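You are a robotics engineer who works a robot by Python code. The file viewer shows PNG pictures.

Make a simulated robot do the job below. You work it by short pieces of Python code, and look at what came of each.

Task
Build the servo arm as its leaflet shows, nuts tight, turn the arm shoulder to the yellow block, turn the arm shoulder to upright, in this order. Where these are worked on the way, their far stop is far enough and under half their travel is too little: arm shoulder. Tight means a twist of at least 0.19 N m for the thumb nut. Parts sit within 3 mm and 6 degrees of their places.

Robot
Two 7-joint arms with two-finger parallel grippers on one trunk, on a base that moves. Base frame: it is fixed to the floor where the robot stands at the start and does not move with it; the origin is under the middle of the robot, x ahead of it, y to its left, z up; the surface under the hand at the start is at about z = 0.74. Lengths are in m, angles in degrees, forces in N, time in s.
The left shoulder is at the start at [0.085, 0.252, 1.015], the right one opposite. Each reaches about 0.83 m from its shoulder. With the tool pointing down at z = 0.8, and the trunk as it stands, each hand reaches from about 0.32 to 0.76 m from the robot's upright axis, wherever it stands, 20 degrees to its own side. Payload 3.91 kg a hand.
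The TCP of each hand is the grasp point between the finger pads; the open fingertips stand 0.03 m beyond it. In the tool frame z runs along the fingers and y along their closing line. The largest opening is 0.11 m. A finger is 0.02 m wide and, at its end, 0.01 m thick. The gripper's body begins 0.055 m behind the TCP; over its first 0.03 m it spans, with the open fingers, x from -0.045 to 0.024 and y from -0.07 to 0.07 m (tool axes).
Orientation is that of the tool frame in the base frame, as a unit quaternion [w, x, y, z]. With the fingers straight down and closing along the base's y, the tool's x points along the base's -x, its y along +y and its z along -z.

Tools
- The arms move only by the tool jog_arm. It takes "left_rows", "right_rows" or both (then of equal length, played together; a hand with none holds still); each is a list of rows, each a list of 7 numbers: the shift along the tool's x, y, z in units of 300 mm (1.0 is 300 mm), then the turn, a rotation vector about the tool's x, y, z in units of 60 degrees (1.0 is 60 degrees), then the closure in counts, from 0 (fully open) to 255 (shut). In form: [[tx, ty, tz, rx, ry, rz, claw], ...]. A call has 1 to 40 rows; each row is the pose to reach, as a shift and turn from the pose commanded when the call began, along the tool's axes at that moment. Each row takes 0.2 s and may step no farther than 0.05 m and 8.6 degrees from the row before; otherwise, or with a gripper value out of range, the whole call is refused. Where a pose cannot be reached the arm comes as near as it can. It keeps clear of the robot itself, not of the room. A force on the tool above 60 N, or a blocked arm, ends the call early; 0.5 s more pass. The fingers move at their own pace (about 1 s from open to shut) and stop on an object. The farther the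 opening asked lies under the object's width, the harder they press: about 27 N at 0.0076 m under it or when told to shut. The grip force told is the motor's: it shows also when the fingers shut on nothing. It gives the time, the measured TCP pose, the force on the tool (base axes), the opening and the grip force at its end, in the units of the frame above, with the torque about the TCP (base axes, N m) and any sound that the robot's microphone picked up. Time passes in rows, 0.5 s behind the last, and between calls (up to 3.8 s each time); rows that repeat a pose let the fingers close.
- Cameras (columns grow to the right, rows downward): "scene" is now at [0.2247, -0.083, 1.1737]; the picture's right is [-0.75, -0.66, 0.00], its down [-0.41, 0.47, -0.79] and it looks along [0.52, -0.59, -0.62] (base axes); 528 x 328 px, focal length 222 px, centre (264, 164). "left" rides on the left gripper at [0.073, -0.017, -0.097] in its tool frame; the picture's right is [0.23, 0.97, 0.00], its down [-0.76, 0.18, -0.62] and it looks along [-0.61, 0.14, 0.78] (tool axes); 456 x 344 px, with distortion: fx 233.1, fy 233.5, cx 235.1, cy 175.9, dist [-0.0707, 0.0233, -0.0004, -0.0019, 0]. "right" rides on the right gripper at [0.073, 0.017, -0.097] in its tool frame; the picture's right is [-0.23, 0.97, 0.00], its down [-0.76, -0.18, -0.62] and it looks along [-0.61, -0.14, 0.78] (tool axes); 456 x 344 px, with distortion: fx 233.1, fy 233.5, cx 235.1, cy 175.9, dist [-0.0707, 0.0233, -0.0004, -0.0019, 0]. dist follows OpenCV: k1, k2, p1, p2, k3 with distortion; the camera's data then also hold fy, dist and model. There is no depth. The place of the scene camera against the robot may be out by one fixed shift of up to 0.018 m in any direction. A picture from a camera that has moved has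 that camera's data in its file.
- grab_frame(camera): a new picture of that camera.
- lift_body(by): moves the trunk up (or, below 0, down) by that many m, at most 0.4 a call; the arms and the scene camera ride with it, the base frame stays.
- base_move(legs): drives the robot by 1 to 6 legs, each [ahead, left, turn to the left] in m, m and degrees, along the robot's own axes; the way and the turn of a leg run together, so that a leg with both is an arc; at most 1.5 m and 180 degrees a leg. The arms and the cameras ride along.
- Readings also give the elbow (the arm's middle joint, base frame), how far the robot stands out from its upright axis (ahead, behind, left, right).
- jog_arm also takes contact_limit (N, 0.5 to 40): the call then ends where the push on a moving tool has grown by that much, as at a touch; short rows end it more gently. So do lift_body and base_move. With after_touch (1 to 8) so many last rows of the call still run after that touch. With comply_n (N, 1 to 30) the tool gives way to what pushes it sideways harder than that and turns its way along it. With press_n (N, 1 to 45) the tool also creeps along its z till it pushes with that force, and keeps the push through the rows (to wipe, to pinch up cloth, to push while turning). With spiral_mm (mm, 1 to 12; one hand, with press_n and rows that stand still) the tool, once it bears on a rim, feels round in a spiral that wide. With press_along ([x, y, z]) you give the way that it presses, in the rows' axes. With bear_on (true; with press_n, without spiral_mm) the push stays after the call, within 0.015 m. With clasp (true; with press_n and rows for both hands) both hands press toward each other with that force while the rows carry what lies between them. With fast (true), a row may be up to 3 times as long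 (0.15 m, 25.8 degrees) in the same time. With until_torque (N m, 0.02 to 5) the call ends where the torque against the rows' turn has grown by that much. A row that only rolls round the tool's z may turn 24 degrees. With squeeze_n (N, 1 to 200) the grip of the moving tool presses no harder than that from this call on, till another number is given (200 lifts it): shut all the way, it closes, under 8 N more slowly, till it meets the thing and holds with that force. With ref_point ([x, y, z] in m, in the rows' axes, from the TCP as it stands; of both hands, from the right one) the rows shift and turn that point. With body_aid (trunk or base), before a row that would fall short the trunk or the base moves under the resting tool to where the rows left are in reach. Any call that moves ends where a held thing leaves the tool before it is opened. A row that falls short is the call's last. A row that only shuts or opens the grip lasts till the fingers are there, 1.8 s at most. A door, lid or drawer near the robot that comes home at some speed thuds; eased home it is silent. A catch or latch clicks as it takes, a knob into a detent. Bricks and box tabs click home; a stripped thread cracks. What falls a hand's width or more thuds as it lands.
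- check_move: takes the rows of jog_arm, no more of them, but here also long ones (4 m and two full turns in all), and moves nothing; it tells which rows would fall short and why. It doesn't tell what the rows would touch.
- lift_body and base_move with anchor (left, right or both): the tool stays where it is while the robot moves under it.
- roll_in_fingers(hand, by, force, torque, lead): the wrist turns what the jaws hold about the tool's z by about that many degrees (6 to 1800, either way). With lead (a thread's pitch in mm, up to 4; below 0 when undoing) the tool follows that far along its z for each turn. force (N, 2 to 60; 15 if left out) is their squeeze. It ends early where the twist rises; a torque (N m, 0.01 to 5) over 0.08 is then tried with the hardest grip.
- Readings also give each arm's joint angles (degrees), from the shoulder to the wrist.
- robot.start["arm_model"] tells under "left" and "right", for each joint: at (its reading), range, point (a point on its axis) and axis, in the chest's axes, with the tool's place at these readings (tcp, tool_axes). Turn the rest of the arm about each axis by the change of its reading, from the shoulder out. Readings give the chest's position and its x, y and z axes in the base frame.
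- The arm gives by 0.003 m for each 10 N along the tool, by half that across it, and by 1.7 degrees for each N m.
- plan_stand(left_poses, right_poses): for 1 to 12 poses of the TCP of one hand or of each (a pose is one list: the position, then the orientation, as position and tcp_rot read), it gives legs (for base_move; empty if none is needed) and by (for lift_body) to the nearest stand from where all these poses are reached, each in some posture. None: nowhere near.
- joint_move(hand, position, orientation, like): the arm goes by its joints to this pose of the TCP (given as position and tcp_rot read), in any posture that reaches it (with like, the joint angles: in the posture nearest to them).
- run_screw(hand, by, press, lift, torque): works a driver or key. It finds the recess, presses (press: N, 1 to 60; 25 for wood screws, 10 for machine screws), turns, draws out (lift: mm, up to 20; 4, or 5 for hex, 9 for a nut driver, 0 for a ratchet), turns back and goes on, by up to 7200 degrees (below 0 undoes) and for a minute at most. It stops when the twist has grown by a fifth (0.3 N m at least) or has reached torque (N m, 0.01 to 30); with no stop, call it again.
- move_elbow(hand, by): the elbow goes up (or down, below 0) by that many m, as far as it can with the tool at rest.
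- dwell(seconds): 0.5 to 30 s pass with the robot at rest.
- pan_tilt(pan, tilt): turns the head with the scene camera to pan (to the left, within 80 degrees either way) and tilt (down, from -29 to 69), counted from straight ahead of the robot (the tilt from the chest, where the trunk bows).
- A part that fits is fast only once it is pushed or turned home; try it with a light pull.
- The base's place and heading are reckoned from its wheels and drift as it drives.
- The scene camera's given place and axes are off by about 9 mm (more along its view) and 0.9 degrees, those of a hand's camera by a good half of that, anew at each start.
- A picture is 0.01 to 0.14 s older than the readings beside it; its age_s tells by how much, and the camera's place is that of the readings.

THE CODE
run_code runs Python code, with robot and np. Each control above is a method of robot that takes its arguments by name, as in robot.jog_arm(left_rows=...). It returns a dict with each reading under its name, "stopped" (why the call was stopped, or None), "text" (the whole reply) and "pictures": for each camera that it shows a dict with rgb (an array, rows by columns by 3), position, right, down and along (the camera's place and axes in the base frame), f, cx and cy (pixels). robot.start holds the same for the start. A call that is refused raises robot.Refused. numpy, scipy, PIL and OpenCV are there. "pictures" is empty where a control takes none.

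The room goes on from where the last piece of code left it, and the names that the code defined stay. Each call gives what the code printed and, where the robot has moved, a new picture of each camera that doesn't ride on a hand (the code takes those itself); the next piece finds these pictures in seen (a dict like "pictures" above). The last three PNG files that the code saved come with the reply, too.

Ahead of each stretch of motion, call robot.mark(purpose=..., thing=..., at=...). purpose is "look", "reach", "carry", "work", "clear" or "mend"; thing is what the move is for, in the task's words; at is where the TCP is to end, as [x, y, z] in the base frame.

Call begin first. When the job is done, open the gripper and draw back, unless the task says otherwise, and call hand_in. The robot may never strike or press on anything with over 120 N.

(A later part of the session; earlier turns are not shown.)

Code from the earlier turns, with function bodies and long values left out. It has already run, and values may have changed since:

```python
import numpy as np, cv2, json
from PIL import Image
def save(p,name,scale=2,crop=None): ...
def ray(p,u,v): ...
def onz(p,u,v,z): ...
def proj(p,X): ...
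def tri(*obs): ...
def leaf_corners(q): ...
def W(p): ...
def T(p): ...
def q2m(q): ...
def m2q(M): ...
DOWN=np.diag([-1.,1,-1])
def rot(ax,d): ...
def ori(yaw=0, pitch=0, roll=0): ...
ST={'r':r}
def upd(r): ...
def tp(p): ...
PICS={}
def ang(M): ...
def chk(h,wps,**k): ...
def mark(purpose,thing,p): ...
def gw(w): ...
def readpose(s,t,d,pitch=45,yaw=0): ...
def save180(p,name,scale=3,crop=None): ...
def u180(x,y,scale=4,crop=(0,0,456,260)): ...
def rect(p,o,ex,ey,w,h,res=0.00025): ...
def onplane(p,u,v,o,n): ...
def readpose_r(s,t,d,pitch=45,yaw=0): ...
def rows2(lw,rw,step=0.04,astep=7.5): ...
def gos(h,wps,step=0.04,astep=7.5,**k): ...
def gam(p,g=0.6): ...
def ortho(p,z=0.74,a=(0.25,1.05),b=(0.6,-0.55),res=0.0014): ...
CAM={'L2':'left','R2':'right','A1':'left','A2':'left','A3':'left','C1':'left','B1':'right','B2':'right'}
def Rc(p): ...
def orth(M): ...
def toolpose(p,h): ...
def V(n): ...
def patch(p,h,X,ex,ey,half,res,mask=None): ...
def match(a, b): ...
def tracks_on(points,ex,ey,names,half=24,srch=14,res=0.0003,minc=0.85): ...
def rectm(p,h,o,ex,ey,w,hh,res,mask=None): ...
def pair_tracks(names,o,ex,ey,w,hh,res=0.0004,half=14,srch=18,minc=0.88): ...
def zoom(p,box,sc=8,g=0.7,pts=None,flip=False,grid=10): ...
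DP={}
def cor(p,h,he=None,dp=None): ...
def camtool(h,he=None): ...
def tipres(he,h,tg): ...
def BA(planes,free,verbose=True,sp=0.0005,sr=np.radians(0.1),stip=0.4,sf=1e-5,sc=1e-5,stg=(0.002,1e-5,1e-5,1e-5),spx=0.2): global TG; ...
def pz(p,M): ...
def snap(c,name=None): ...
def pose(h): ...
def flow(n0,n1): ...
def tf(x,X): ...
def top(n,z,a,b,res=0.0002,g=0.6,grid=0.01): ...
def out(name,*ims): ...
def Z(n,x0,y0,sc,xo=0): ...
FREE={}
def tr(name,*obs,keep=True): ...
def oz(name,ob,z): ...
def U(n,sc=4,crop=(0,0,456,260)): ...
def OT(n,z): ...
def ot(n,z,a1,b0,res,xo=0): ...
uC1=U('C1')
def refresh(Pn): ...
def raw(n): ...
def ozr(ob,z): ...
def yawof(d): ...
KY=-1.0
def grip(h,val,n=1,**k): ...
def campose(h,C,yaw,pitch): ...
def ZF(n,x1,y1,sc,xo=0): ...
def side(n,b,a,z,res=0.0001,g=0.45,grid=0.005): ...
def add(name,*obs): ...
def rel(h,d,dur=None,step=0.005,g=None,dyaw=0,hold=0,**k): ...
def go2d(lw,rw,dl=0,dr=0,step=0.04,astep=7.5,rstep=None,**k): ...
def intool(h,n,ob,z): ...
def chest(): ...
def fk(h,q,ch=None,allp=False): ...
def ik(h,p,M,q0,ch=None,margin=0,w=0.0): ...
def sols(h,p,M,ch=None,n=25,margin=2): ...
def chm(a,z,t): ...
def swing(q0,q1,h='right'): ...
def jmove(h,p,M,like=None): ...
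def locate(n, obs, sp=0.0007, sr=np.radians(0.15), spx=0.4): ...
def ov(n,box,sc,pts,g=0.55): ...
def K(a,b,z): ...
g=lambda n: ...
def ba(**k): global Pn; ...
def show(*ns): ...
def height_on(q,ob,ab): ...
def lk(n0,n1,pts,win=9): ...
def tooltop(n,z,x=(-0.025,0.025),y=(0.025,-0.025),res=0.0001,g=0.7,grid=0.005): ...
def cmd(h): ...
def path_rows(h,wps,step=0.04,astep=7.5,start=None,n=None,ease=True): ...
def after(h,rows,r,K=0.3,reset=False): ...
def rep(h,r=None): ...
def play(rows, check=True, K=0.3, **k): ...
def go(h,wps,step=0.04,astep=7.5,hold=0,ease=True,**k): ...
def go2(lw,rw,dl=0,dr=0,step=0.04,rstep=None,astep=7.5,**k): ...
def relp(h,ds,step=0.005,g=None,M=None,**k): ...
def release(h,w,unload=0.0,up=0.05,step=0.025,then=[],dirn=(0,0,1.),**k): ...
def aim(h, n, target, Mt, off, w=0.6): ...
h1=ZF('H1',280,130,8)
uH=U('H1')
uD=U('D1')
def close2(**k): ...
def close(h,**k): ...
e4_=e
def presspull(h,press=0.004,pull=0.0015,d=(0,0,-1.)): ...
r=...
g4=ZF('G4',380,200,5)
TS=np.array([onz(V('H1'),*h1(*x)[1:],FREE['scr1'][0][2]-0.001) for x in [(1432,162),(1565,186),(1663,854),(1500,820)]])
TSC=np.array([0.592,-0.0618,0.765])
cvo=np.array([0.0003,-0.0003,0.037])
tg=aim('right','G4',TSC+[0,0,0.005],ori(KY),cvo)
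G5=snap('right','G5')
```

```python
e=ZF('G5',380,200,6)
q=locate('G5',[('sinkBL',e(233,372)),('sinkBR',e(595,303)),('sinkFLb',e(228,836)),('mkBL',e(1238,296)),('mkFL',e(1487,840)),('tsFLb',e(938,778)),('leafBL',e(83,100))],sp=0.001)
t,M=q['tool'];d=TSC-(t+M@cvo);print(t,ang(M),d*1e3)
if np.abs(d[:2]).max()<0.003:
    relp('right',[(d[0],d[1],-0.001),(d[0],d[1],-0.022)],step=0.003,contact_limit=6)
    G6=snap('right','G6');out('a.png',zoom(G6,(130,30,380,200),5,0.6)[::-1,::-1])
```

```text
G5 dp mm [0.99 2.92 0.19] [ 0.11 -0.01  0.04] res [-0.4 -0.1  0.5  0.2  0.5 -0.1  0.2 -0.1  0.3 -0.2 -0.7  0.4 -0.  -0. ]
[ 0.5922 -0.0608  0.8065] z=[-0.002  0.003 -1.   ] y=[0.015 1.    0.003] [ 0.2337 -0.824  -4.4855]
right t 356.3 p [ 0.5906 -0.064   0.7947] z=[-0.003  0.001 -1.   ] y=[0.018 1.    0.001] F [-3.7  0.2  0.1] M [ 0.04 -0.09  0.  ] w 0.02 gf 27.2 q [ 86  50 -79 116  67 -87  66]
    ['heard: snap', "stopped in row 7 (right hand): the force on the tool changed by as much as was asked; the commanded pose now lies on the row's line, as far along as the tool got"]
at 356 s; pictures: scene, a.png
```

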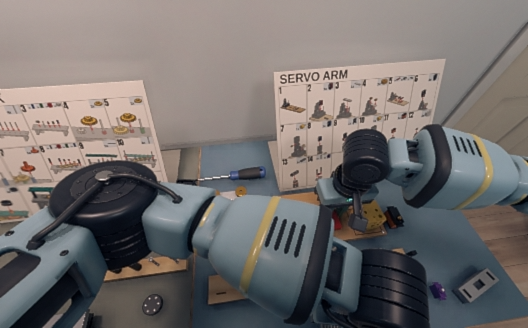

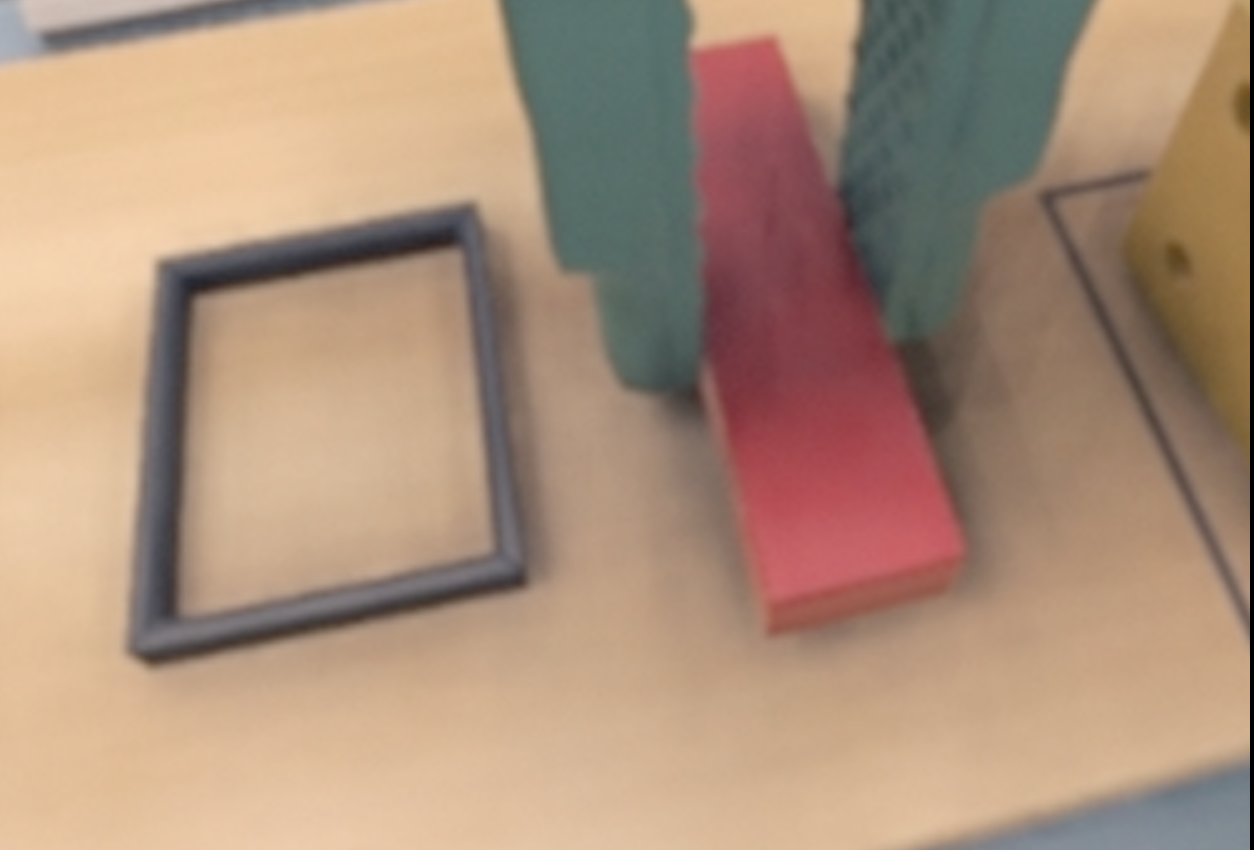

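```python
mark('work','red cover',(0.592,-0.0618,0.792))
presspull('right')
if ST['r']['right_mean force'][2]<-2:
    mark('clear','red cover',(0.565,-0.235,0.88))
    release('right',0.032,unload=-0.0015,up=0.065,step=0.04,then=[((0.565,-0.235,0.875),ori(0),gw(0.05))])
    G7=snap('right','G7');H8=snap('left','H8')
    out('a.png',zoom(G7,(100,0,456,200),4,0.6)[::-1,::-1])
    out('b.png',top('H8',0.762,(0.365,0.43),(0.045,-0.025),0.0001,0.7,0.005));print(H8['tool'][0],cmd('left')[0])
```

```text
right t 357.2 p [ 0.5905 -0.064   0.7946] z=[-0.002  0.001 -1.   ] y=[0.018 1.    0.001] F [-1.7 -0.7  7.7] M [0.04 0.04 0.01] w 0.02 gf 26.7 q [ 86  50 -79 116  66 -87  66]
   right track err mm [-0.1  0.   3.9] deg [-0.02 -0.03 -0.  ]
right t 358.1 p [ 0.5906 -0.064   0.7947] z=[-0.003  0.001 -1.   ] y=[0.018 1.    0.001] F [ 0.   0.1 -5.2] M [ 0.02 -0.13 -0.02] w 0.02 gf 26.9 q [ 86  50 -79 116  66 -87  66]
   right track err mm [ 0.  -0.  -1.5] deg [ 0.   -0.01 -0.  ]
right t 360.9 p [ 0.5654 -0.2345  0.8763] z=[-0.     0.002 -1.   ] y=[0.004 1.    0.002] F [-0.9 -0.4  0.5] M [ 0.01  0.   -0.01] w 0.05 gf 0.1 q [ 88  79 -70 121  81 -85  42]
   right track err mm [0.4 0.5 1.3] deg [ 0.11  0.01 -0.24]
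[0.4004 0.0087 0.8137] [0.3984 0.0085 0.8146]
at 361 s; pictures: scene, a.png, b.png
```

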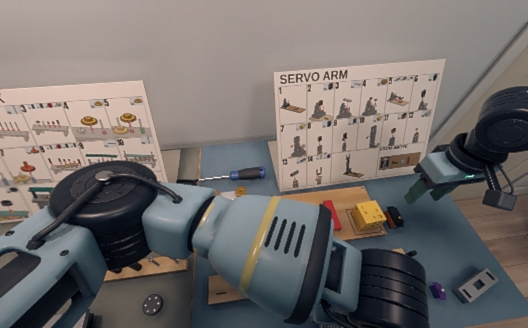

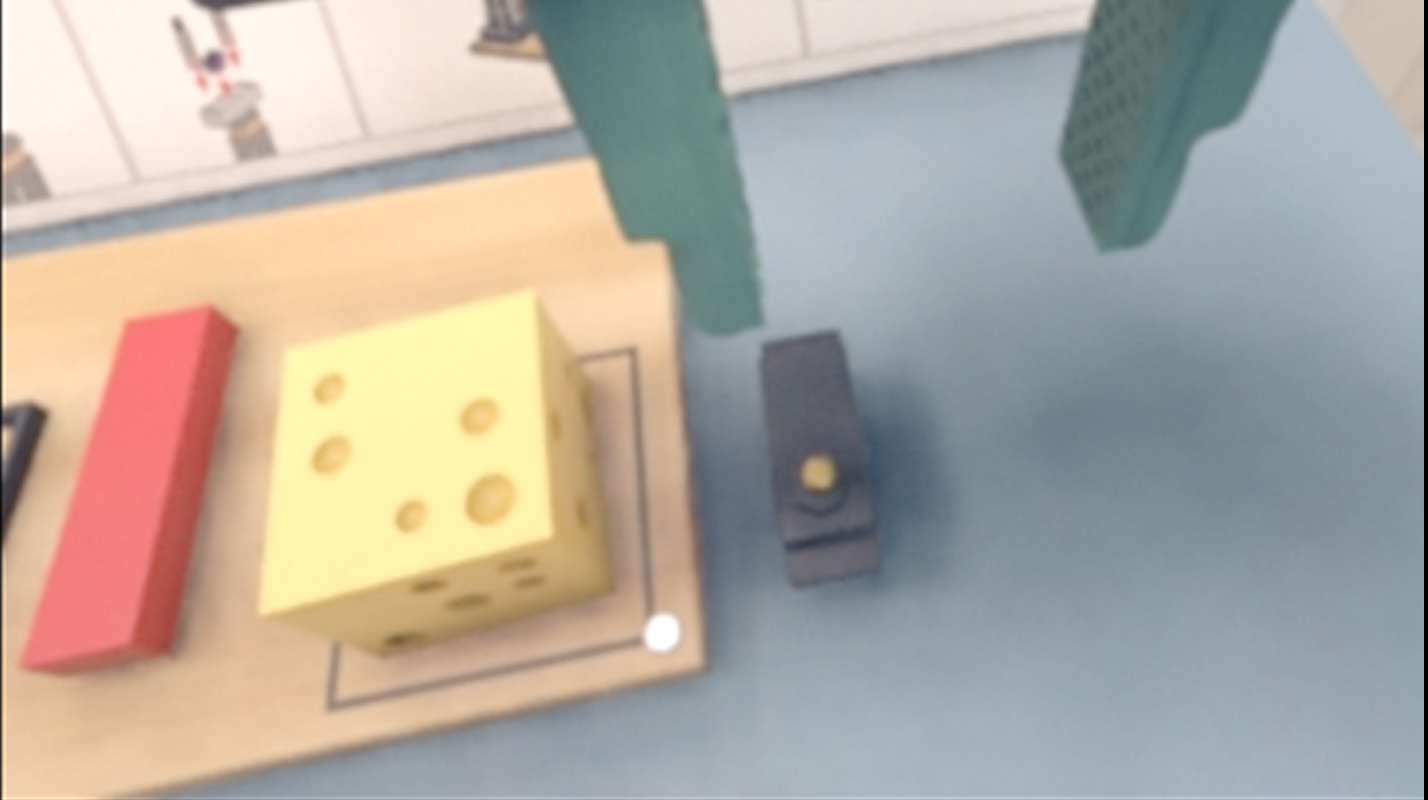

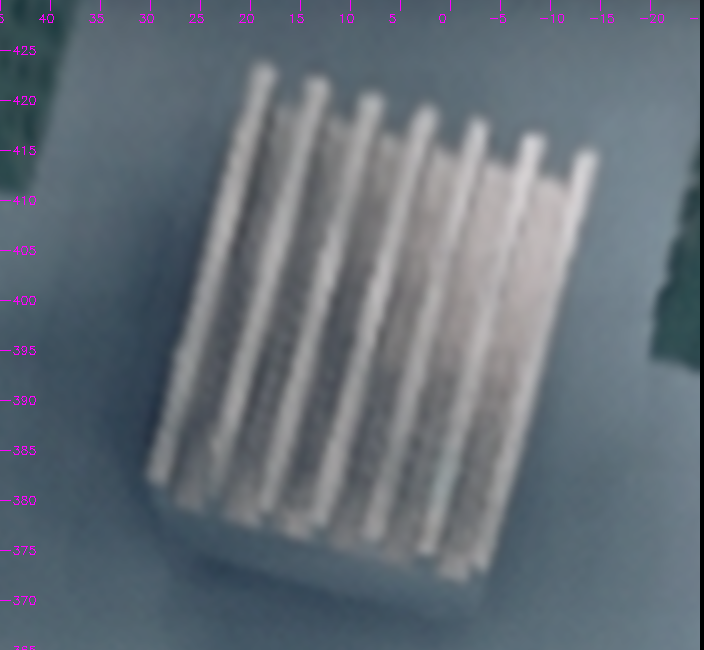

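```python
import inspect
p=snap('left','H9');s=snap('scene','S_a')
out('a.png',cv2.resize(p['rgb'][::-1,::-1],None,fx=2,fy=2,interpolation=cv2.INTER_CUBIC),tooltop('H9',0.0517,(-0.035,0.035),(0.04,-0.04),0.00012))
out('b.png',cv2.resize(s['rgb'],None,fx=2.5,fy=2.5,interpolation=cv2.INTER_CUBIC))
print(pose('left'),cmd('left'))
```

```text
(array([0.4004, 0.0087, 0.8137]), array([[-0.9691,  0.2467, -0.0028],
       [ 0.2467,  0.9691, -0.0019],
       [ 0.0022, -0.0026, -1.    ]])) (array([0.3984, 0.0085, 0.8146]), array([[-0.9687,  0.2481, -0.0009],
       [ 0.2481,  0.9687, -0.0006],
       [ 0.0007, -0.0008, -1.    ]]))
at 361 s; pictures: a.png, b.png
```

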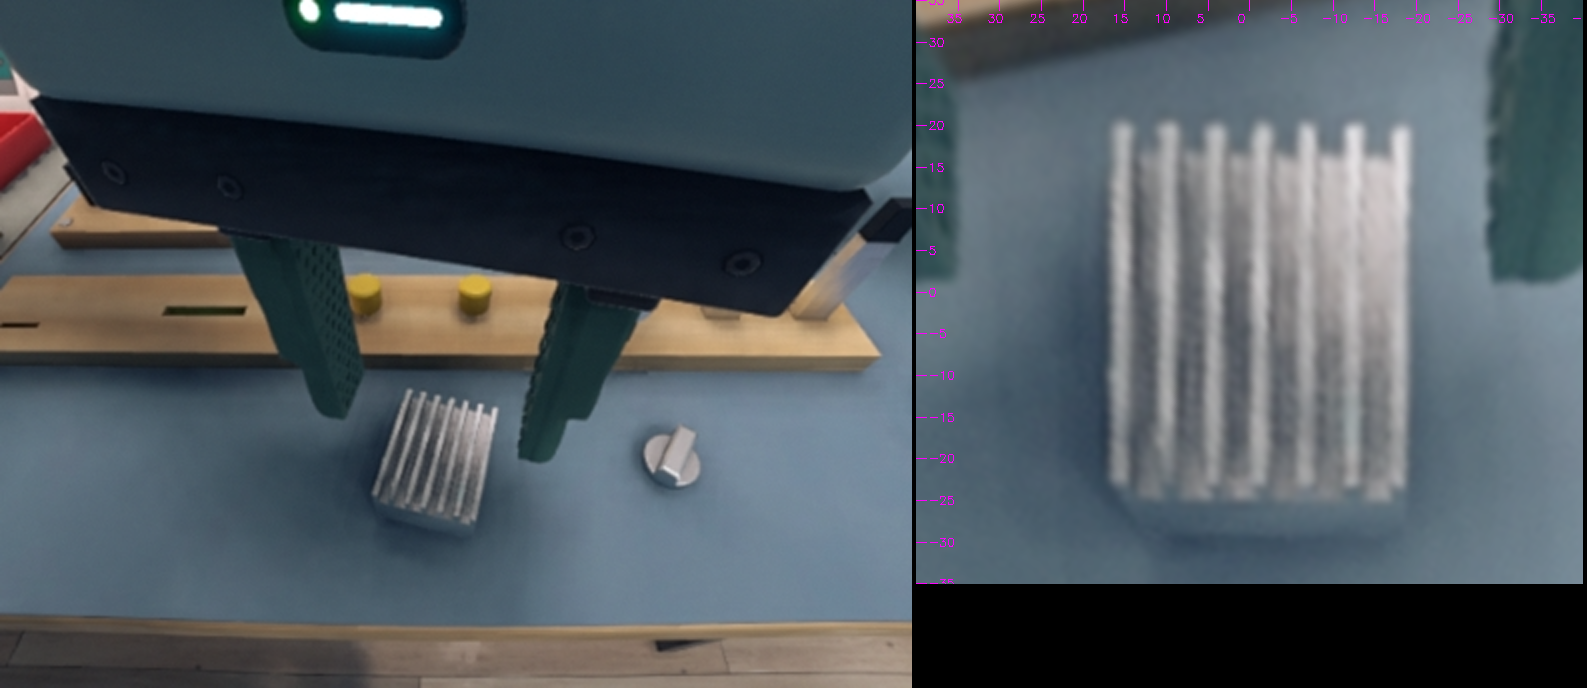

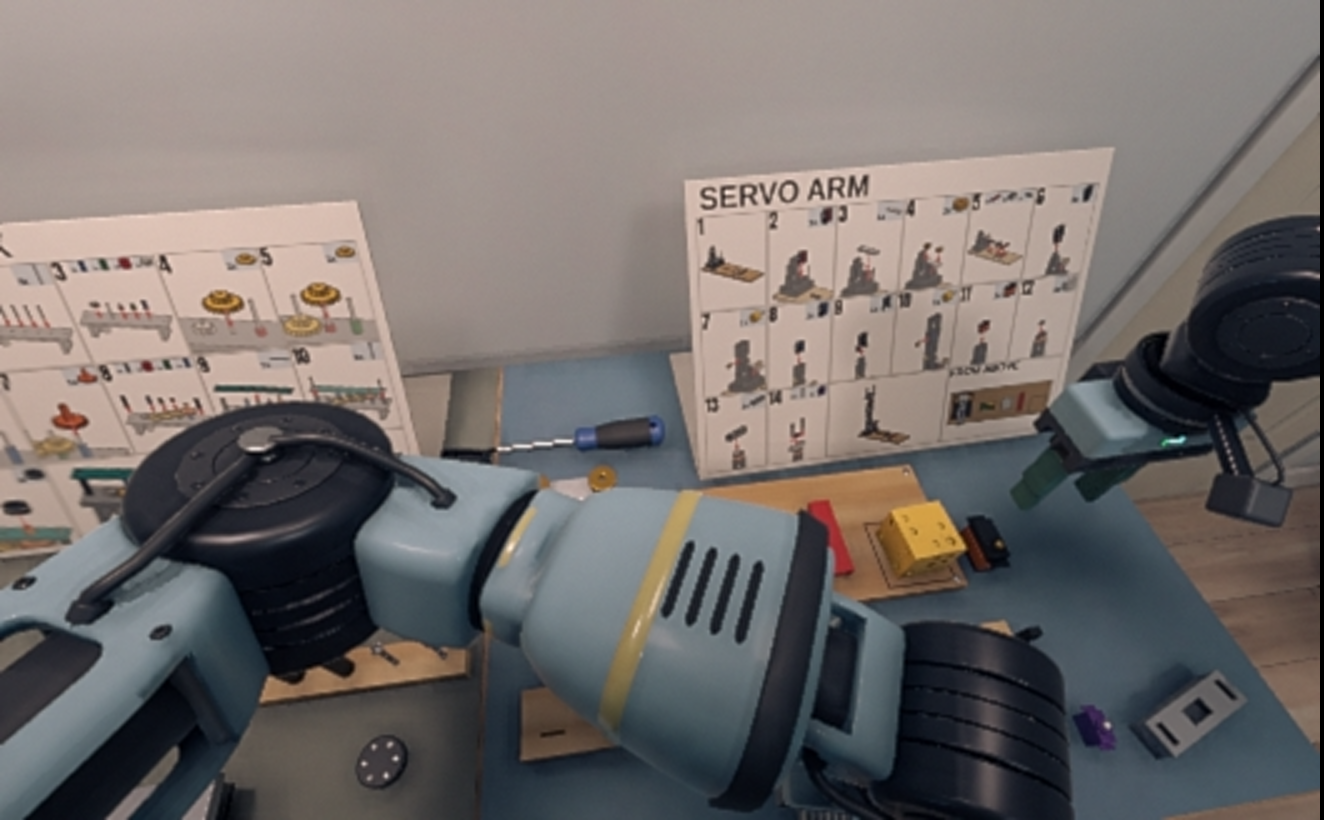

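```python
h='left'
t,M=V('H9')['tool'];Mx=M@DOWN
c=t+Mx@np.array([-0.0015,-0.001,-0.0517]);print(c)
pc,Mc=cmd(h);pm,_=pose(h)
tgt=np.array([c[0],c[1],0.782])
tgt=aim(h,'H9',tgt,Mc,[0,0,0])
mark('reach','heat sink',tgt)
go(h,[(tgt,ori(-14.4),None)],step=0.015,contact_limit=10)
close(h)
p=snap('left','H10')
out('a.png',cv2.resize(p['rgb'][::-1,::-1],None,fx=2,fy=2,interpolation=cv2.INTER_CUBIC),tooltop('H10',0.020,(-0.035,0.035),(0.04,-0.04),0.00012))
```

```text
[0.3985 0.008  0.762 ]
left t 362.7 p [0.3987 0.0085 0.783 ] z=[-0.002 -0.003 -1.   ] y=[ 0.245  0.969 -0.003] F [0.9 0.5 0.1] M [-0.01  0.02  0.  ] w 0.0539 gf 0.0 q [  96  -16 -105   99 -112   85  -76]
   left track err mm [0.2 0.4 1. ] deg [-0.18  0.12  0.19]
left t 363.7 p [0.3986 0.0083 0.783 ] z=[-0.002 -0.003 -1.   ] y=[ 0.246  0.969 -0.003] F [-0.2 -0.  -0.1] M [ 0.   -0.01  0.01] w 0.0354 gf 26.6 q [  96  -16 -105   99 -111   85  -76]
   left track err mm [-0.   0.2  0.7] deg [-0.11  0.08  0.13]
at 364 s; pictures: scene, a.png
```

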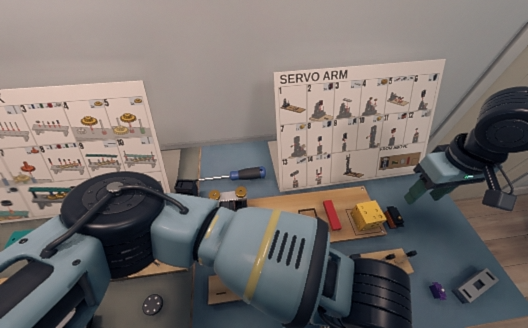

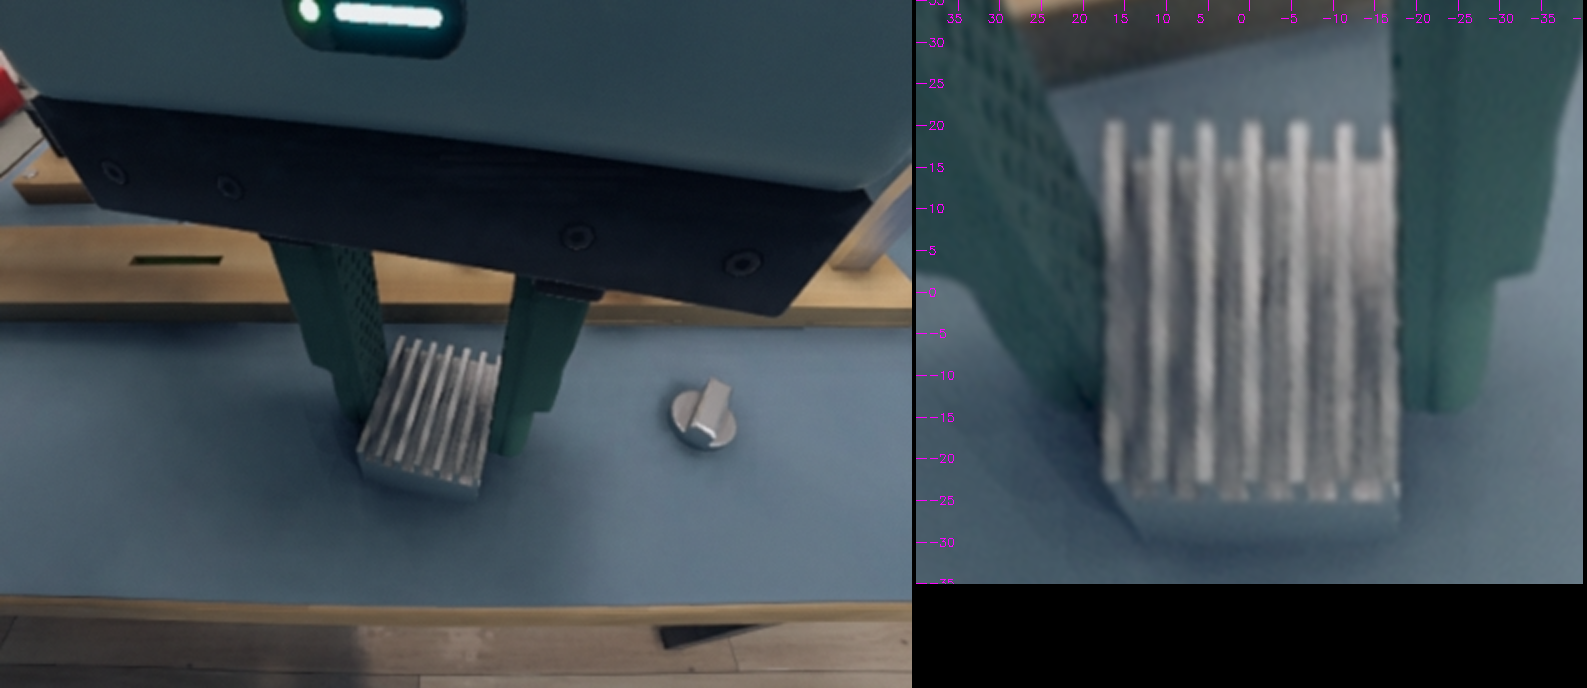

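```python
h='left'
pc,_=cmd(h)
mark('carry','heat sink',[0.5934,-0.0058,0.7955])
go(h,[(pc+[0.002,0,0.03],None,None),(pc+[0.03,-0.002,0.052],ori(-12),None),([0.56,-0.005,0.84],ori(KY),None),([0.5934,-0.0058,0.825],ori(KY),None)],step=0.035)
p=snap('left','H11')
out('a.png',cv2.resize(p['rgb'][::-1,::-1],None,fx=2,fy=2,interpolation=cv2.INTER_CUBIC),top('H11',0.760,(0.54,0.65),(0.05,-0.06),0.00015))
for k in ['sinkBL','sinkBR','sinkFLb']: print(k,FREE[k])
```

```text
left t 366.0 p [ 0.5925 -0.0065  0.826 ] z=[ 0.002  0.003 -1.   ] y=[0.017 1.    0.003] F [-0.3 -0.3 -1. ] M [ 0.02 -0.   -0.01] w 0.0354 gf 27.0 q [ 103  -15  -94   69 -103   85  -97]
   left track err mm [-0.9 -0.7  1. ] deg [ 0.17 -0.14  0.01]
sinkBL (array([0.6183, 0.0149, 0.7592]), {'C1': (142.0, 40.714285714285715), 'E1': (47.71428571428571, 172.28571428571428), 'C3': (69.125, 115.125), 'G4': (321.2, 107.4), 'H4': (160.66666666666666, 115.0)})
sinkBR (array([ 0.6171, -0.0274,  0.7604]), {'H1': (131.5, 104.875), 'C1': (108.14285714285714, 11.0), 'E1': (9.0, 165.14285714285714), 'G4': (271.6, 117.8), 'H4': (108.33333333333334, 104.83333333333333)})
sinkFLb (array([0.5678, 0.0162, 0.7549]), {'H1': (184.0, 59.5), 'E1': (39.28571428571429, 133.42857142857144), 'C1': (167.85714285714286, 3.142857142857139), 'G4': (319.4, 40.80000000000001), 'H4': (165.5, 49.5)})
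at 366 s; pictures: scene, a.png
```

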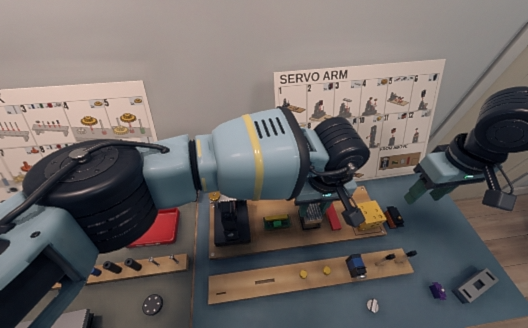

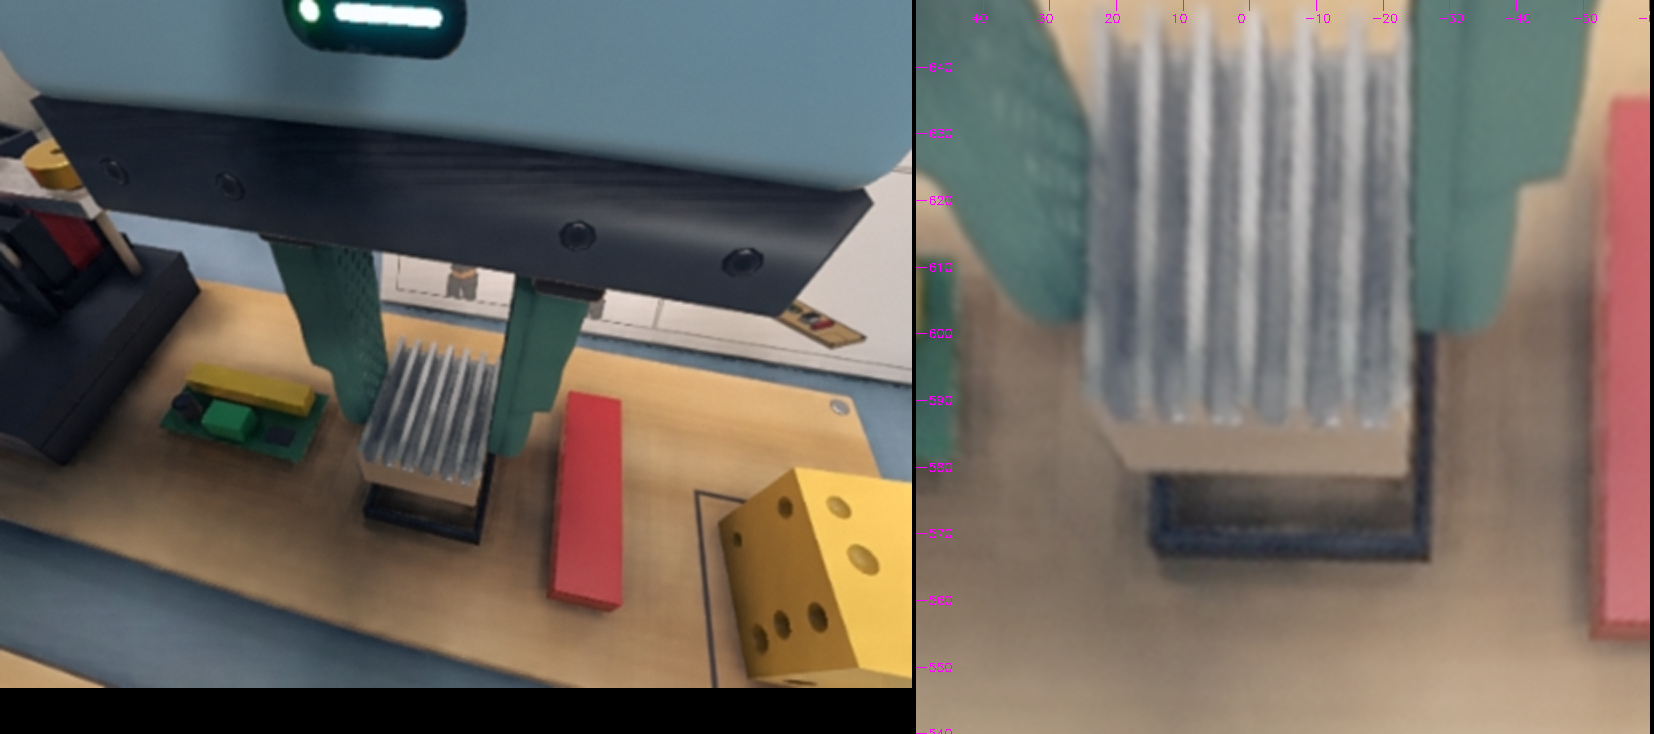

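```python
out('a.png',top('H11',0.760,(0.560,0.605),(0.025,-0.037),0.00006,g=0.45,grid=0.005))
for n in ['H1','H4','G4']:
    print(n,V(n)['position'].round(3))
out('b.png',top('H4',0.760,(0.560,0.625),(0.025,-0.037),0.0001,g=0.45,grid=0.005),top('G4',0.760,(0.560,0.625),(0.025,-0.037),0.0001,g=0.45,grid=0.005))
print(V('H11')['tool'],V('H11')['position'])
```

```text
H1 [0.511 0.047 0.968]
H4 [0.523 0.058 0.941]
G4 [ 0.526 -0.038  0.944]
(array([ 0.5925, -0.0065,  0.826 ]), array([[-0.9998,  0.0173,  0.0024],
       [ 0.0173,  0.9998,  0.003 ],
       [-0.0024,  0.0031, -1.    ]])) [ 0.5186 -0.0241  0.926 ]
at 366 s; pictures: a.png, b.png
```

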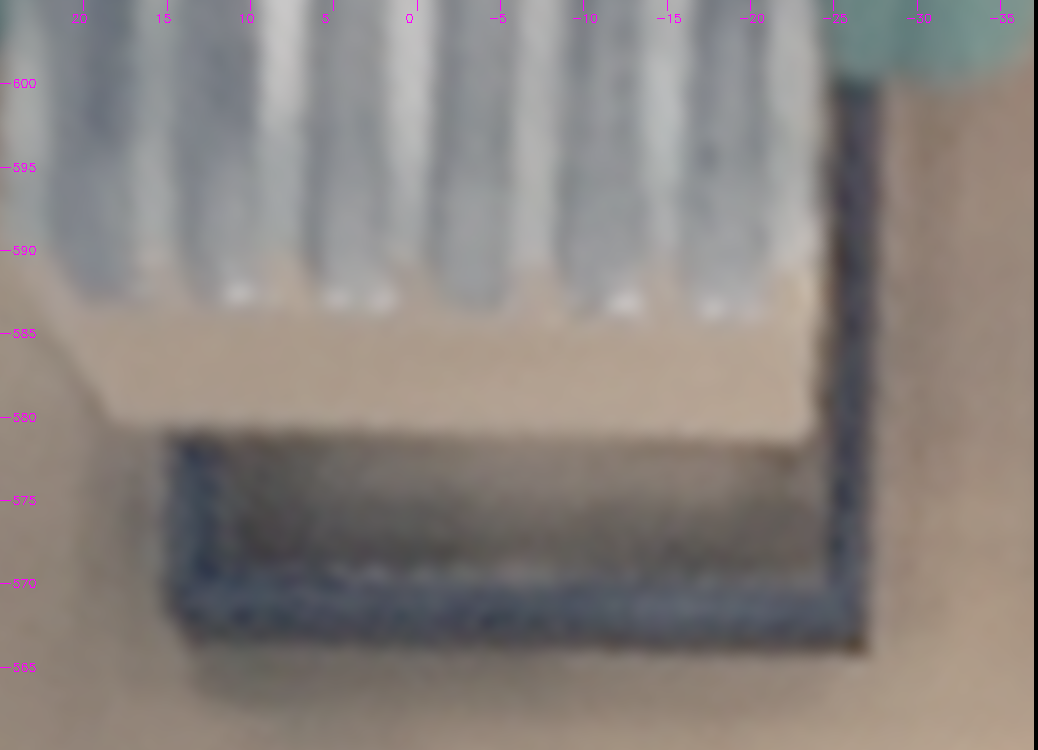

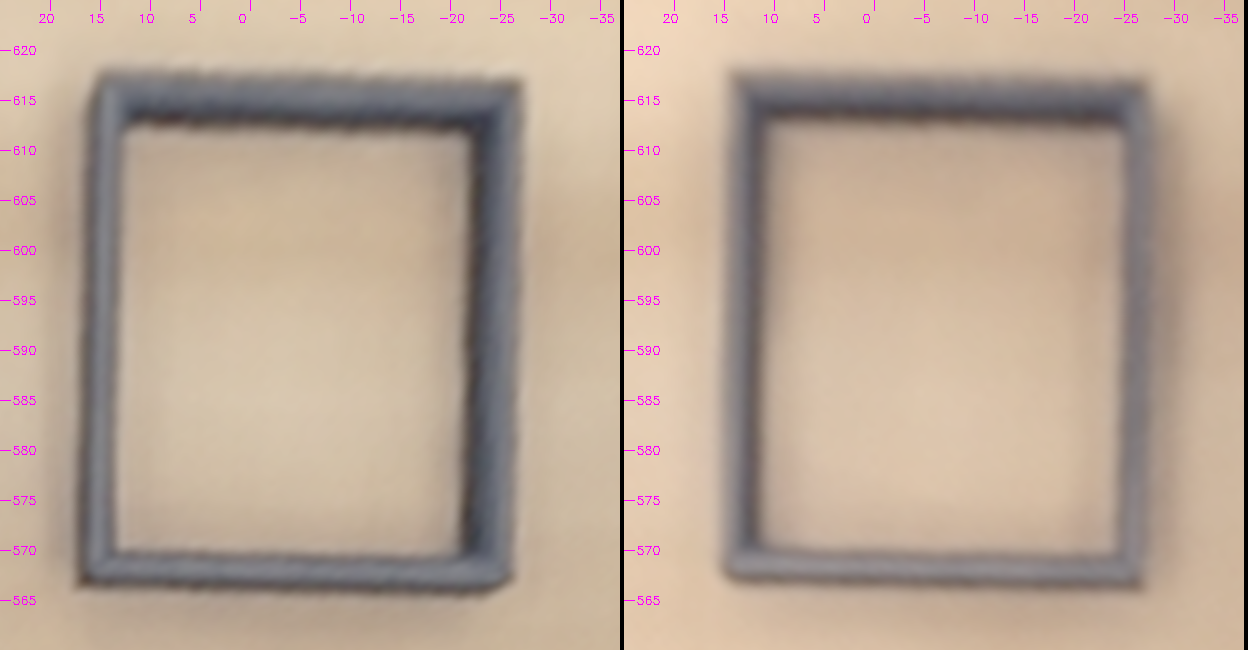

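```python
h='left'
relp(h,[(0,-0.0003,-0.019)],step=0.012)
p=snap('left','H12')
t,M=p['tool'];print(t,p['position'])
out('a.png',top('H12',0.760,(0.560,0.605),(0.025,-0.037),0.00006,g=0.45,grid=0.005))
```

```text
left t 366.8 p [ 0.5927 -0.0054  0.8059] z=[ 0.002  0.003 -1.   ] y=[0.018 1.    0.003] F [-0.2  0.7 -0.2] M [ 0.   -0.05 -0.02] w 0.0354 gf 26.8 q [ 102  -15  -96   67 -104   83  -97]
   left track err mm [-0.5  0.9 -0.4] deg [ 0.14 -0.1  -0.06]
[ 0.5927 -0.0054  0.8059] [ 0.5187 -0.0229  0.9059]
at 367 s; pictures: scene, a.png
```

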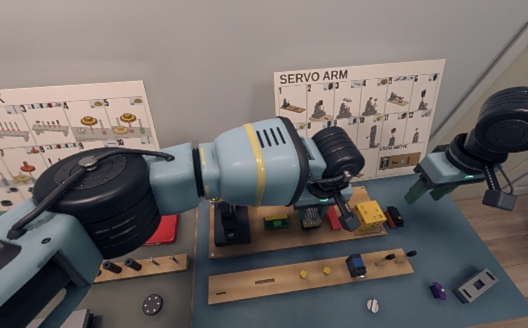

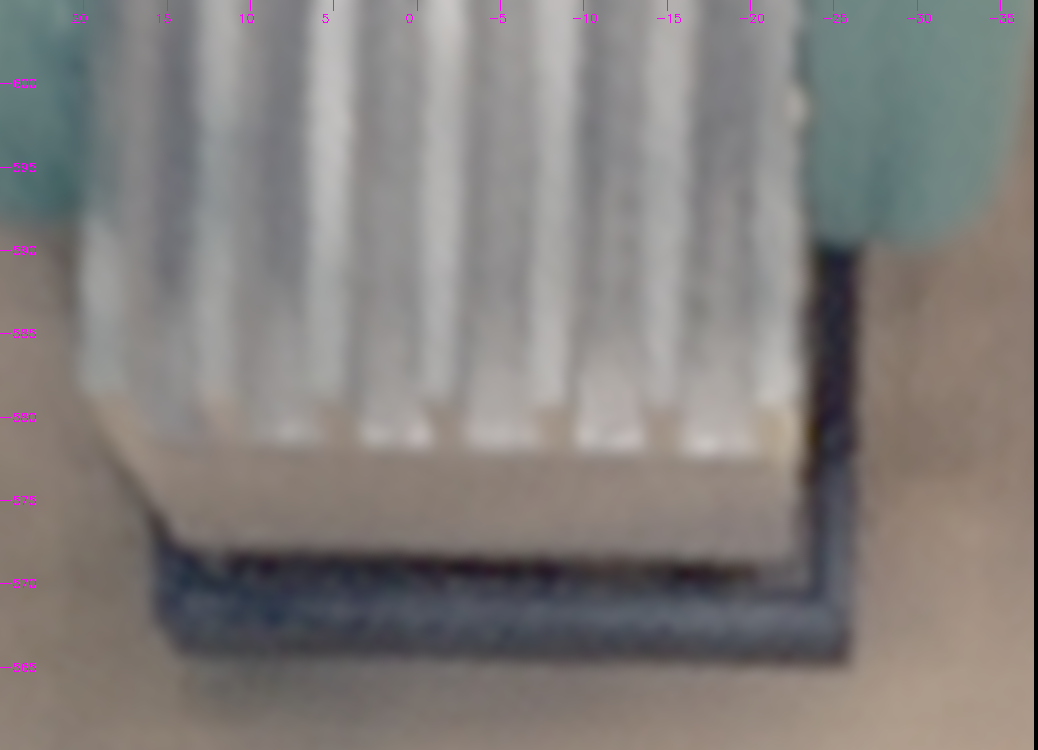

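```python
h='left'
r=relp(h,[(-0.0003,-0.0005,-0.002),(-0.0003,-0.0005,-0.014)],step=0.003,contact_limit=7)
print(r['text'][-500:])
p=snap('left','H13')
t,M=p['tool'];print(t,p['position'])
out('a.png',top('H13',0.760,(0.560,0.605),(0.025,-0.037),0.00006,g=0.45,grid=0.005))
```

```text
left t 368.4 p [ 0.5909 -0.0066  0.7976] z=[ 0.002  0.002 -1.   ] y=[0.017 1.    0.002] F [0.6 0.2 0.2] M [-0.06  0.07 -0.02] w 0.0354 gf 27.5 q [ 101  -16  -96   66 -104   82  -98]
    ['heard: snap', "stopped in row 5 (left hand): the force on the tool changed by as much as was asked; the commanded pose now lies on the row's line, as far along as the tool got"]
out the tool's z of: [70.0, -280.0]
trunk travel left (down, up): [-0.394, 0.12]
robot x, y, heading: [0.2417, -0.2755, -14.9]
stands out: [0.473, 0.293, 0.32, 0.643]
chest position: [0.2843, -0.2858, 1.1379]
chest axes: [[0.8586, -0.2277, -0.4593], [0.2564, 0.9666, 0.0], [0.444, -0.1178, 0.8883]]
head pan, tilt: [-8.1, 52.1]
heard: snap
stopped in row 5 (left hand): the force on the tool changed by as much as was asked; the commanded pose now lies on the row's line, as far along as the tool got
[ 0.5909 -0.0066  0.7976] [ 0.5171 -0.0241  0.8976]
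at 368 s; pictures: scene, a.png
```

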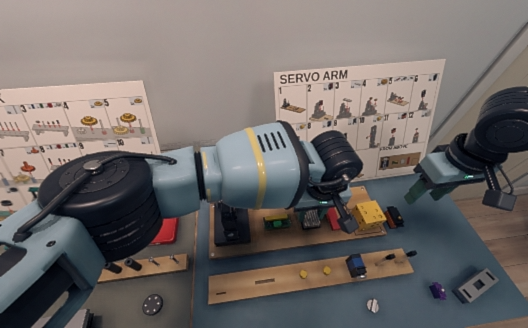

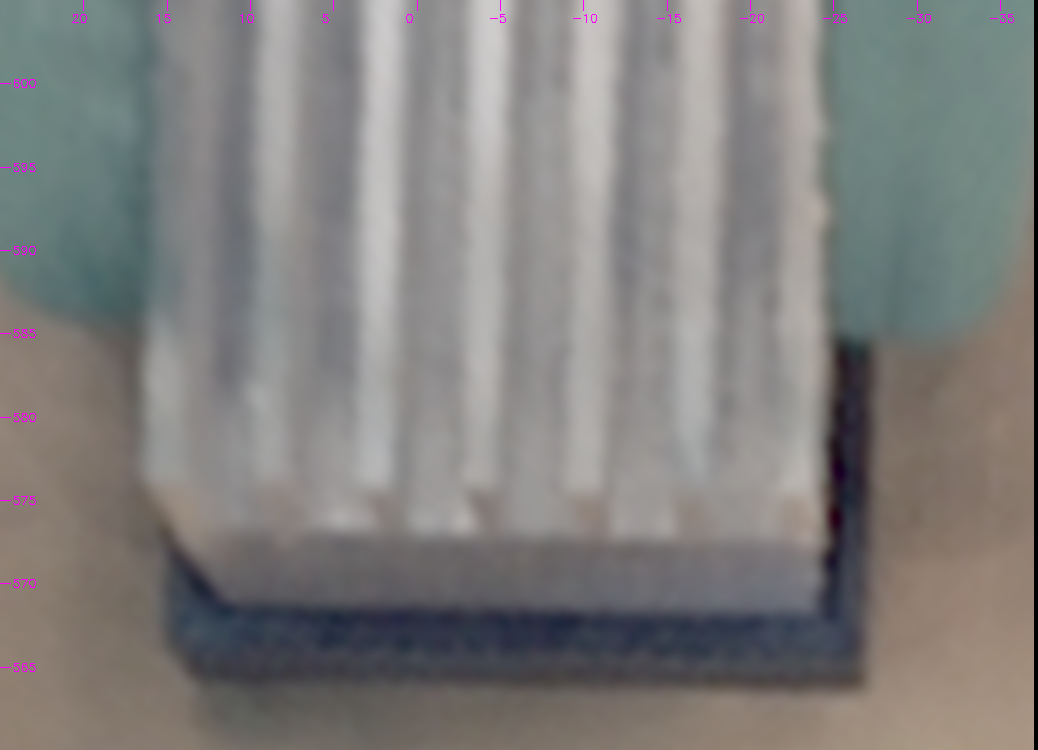

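```python
h='left'
mark('work','heat sink',pose(h)[0])
presspull(h,0.004,0.0015)
X=np.array([0.705,0.29,0.79])
for n in PICS:
    try:
        q=V(n) if CAM.get(n) in('left','right') else PICS[n]
        u,v=proj(q,X[None])[0]
        d=(X-q['position'])@q['along']
        if d>0 and 0<u<q['rgb'].shape[1] and 0<v<(260 if CAM.get(n) in('left','right') else 330): print(n,CAM.get(n),q['position'].round(3),round(u),round(v),round(np.linalg.norm(X-q['position']),2))
    except Exception as e: print(n,e)
```

```text
left t 369.2 p [ 0.5909 -0.0066  0.7976] z=[ 0.002  0.002 -1.   ] y=[0.017 1.    0.002] F [-0.2  1.6  8. ] M [-0.01  0.1  -0.02] w 0.0354 gf 26.5 q [ 101  -16  -96   66 -104   82  -98]
   left track err mm [ 0. -0.  4.] deg [-0.   -0.01  0.  ]
left t 370.1 p [ 0.5909 -0.0066  0.7977] z=[ 0.002  0.002 -1.   ] y=[0.017 1.    0.002] F [ 0.  -0.4 -5.4] M [-0.07  0.02  0.01] w 0.0354 gf 26.5 q [ 101  -15  -96   66 -104   82  -98]
   left track err mm [-0.   0.  -1.4] deg [0.01 0.   0.  ]
C1 left [0.508 0.063 1.062] 253 210 0.41
S3 None [ 0.258 -0.014  1.172] 131 181 0.66
S4 None [0.207 0.08  1.159] 374 141 0.65
L2 left [ 0.35  -0.079  1.207] 342 202 0.66
C2 left [0.443 0.203 1.041] 252 209 0.37
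S6 scene [0.147 0.092 1.285] 429 195 0.77
S7 scene [0.375 0.142 1.271] 189 185 0.6
C3 left [0.442 0.201 1.041] 252 209 0.37
E4 left [0.562 0.199 1.067] 278 137 0.33
F4 right [ 0.63  -0.07   0.966] 291 126 0.41
E5 left [0.564 0.159 0.968] 328 190 0.26
F5 right [ 0.63  -0.07   0.967] 291 126 0.41
F6 right [ 0.632 -0.071  0.968] 292 125 0.41
E6 left [0.563 0.161 0.935] 336 213 0.24
E7 left [0.564 0.162 1.034] 310 154 0.31
F7 right [0.617 0.106 0.981] 199 203 0.28
F8 right [0.62  0.108 0.955] 199 221 0.26
F9 right [0.62  0.108 0.953] 199 223 0.26
F10 right [0.62  0.108 1.013] 204 185 0.3
E10 left [0.568 0.195 1.014] 290 155 0.28
E11 left [0.57  0.186 0.981] 303 172 0.26
E12 left [0.569 0.187 0.981] 303 173 0.26
E13 left [0.57  0.187 0.976] 303 176 0.25
E14 left [0.574 0.241 0.967] 356 128 0.23
E15 left [0.576 0.24  0.967] 358 127 0.22
E16 left [0.575 0.24  0.967] 357 127 0.22
E19 left [0.571 0.13  1.009] 341 167 0.3
E20 left [0.57  0.131 0.98 ] 351 180 0.28
E21 left [0.569 0.131 0.967] 355 190 0.27
E22 left [0.569 0.131 0.968] 354 190 0.27
E23 left [0.617 0.077 0.966] 223 230 0.29
E24 left [0.618 0.075 0.963] 224 231 0.29
E25 left [0.61  0.139 0.966] 220 198 0.25
E26 left [0.607 0.142 0.966] 226 199 0.25
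H1 left [0.511 0.047 0.968] 382 233 0.36
S8 scene [0.374 0.142 1.274] 190 185 0.6
H4 left [0.523 0.058 0.941] 397 243 0.33
S_a scene [0.375 0.142 1.272] 189 185 0.6
at 370 s; pictures: scene
```

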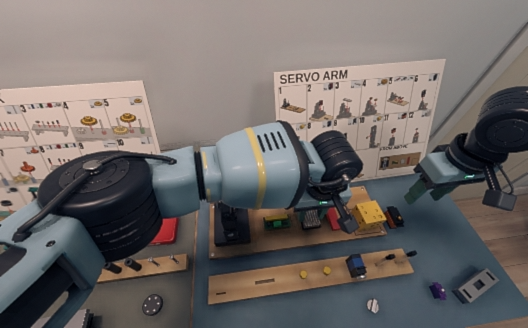

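```python
def lookat(n,X,half=0.06,res=0.0003,g=0.5):
    q=V(n) if CAM.get(n) in('left','right') else PICS[n]
    d=np.array(X)-q['position'];d/=np.linalg.norm(d)
    r=np.cross(d,[0,0,1.]);r/=np.linalg.norm(r);dn=np.cross(d,r)
    o=np.array(X)-half*r-half*dn
    im=rect(gam(q,g),o,r,dn,2*half,2*half,res).copy()
    cv2.putText(im,n,(5,15),0,0.5,(255,0,255),1)
    LK[n]=(o,r,dn,res)
    return im
LK={}
def LP(n,x,y):
    o,r,dn,res=LK[n];q=V(n) if CAM.get(n) in('left','right') else PICS[n]
    u,v=proj(q,(o+r*x*res+dn*y*res)[None])[0];return (n,u,v)
X=[0.705,0.29,0.785]
ims=[lookat(n,X) for n in ['C3','E4','E5','E10','E14','E25','F7','F8']]
Image.fromarray(np.vstack([np.hstack(ims[:4]),np.hstack(ims[4:])])).save('a.png')
```

```text
at 370 s; pictures: a.png
```

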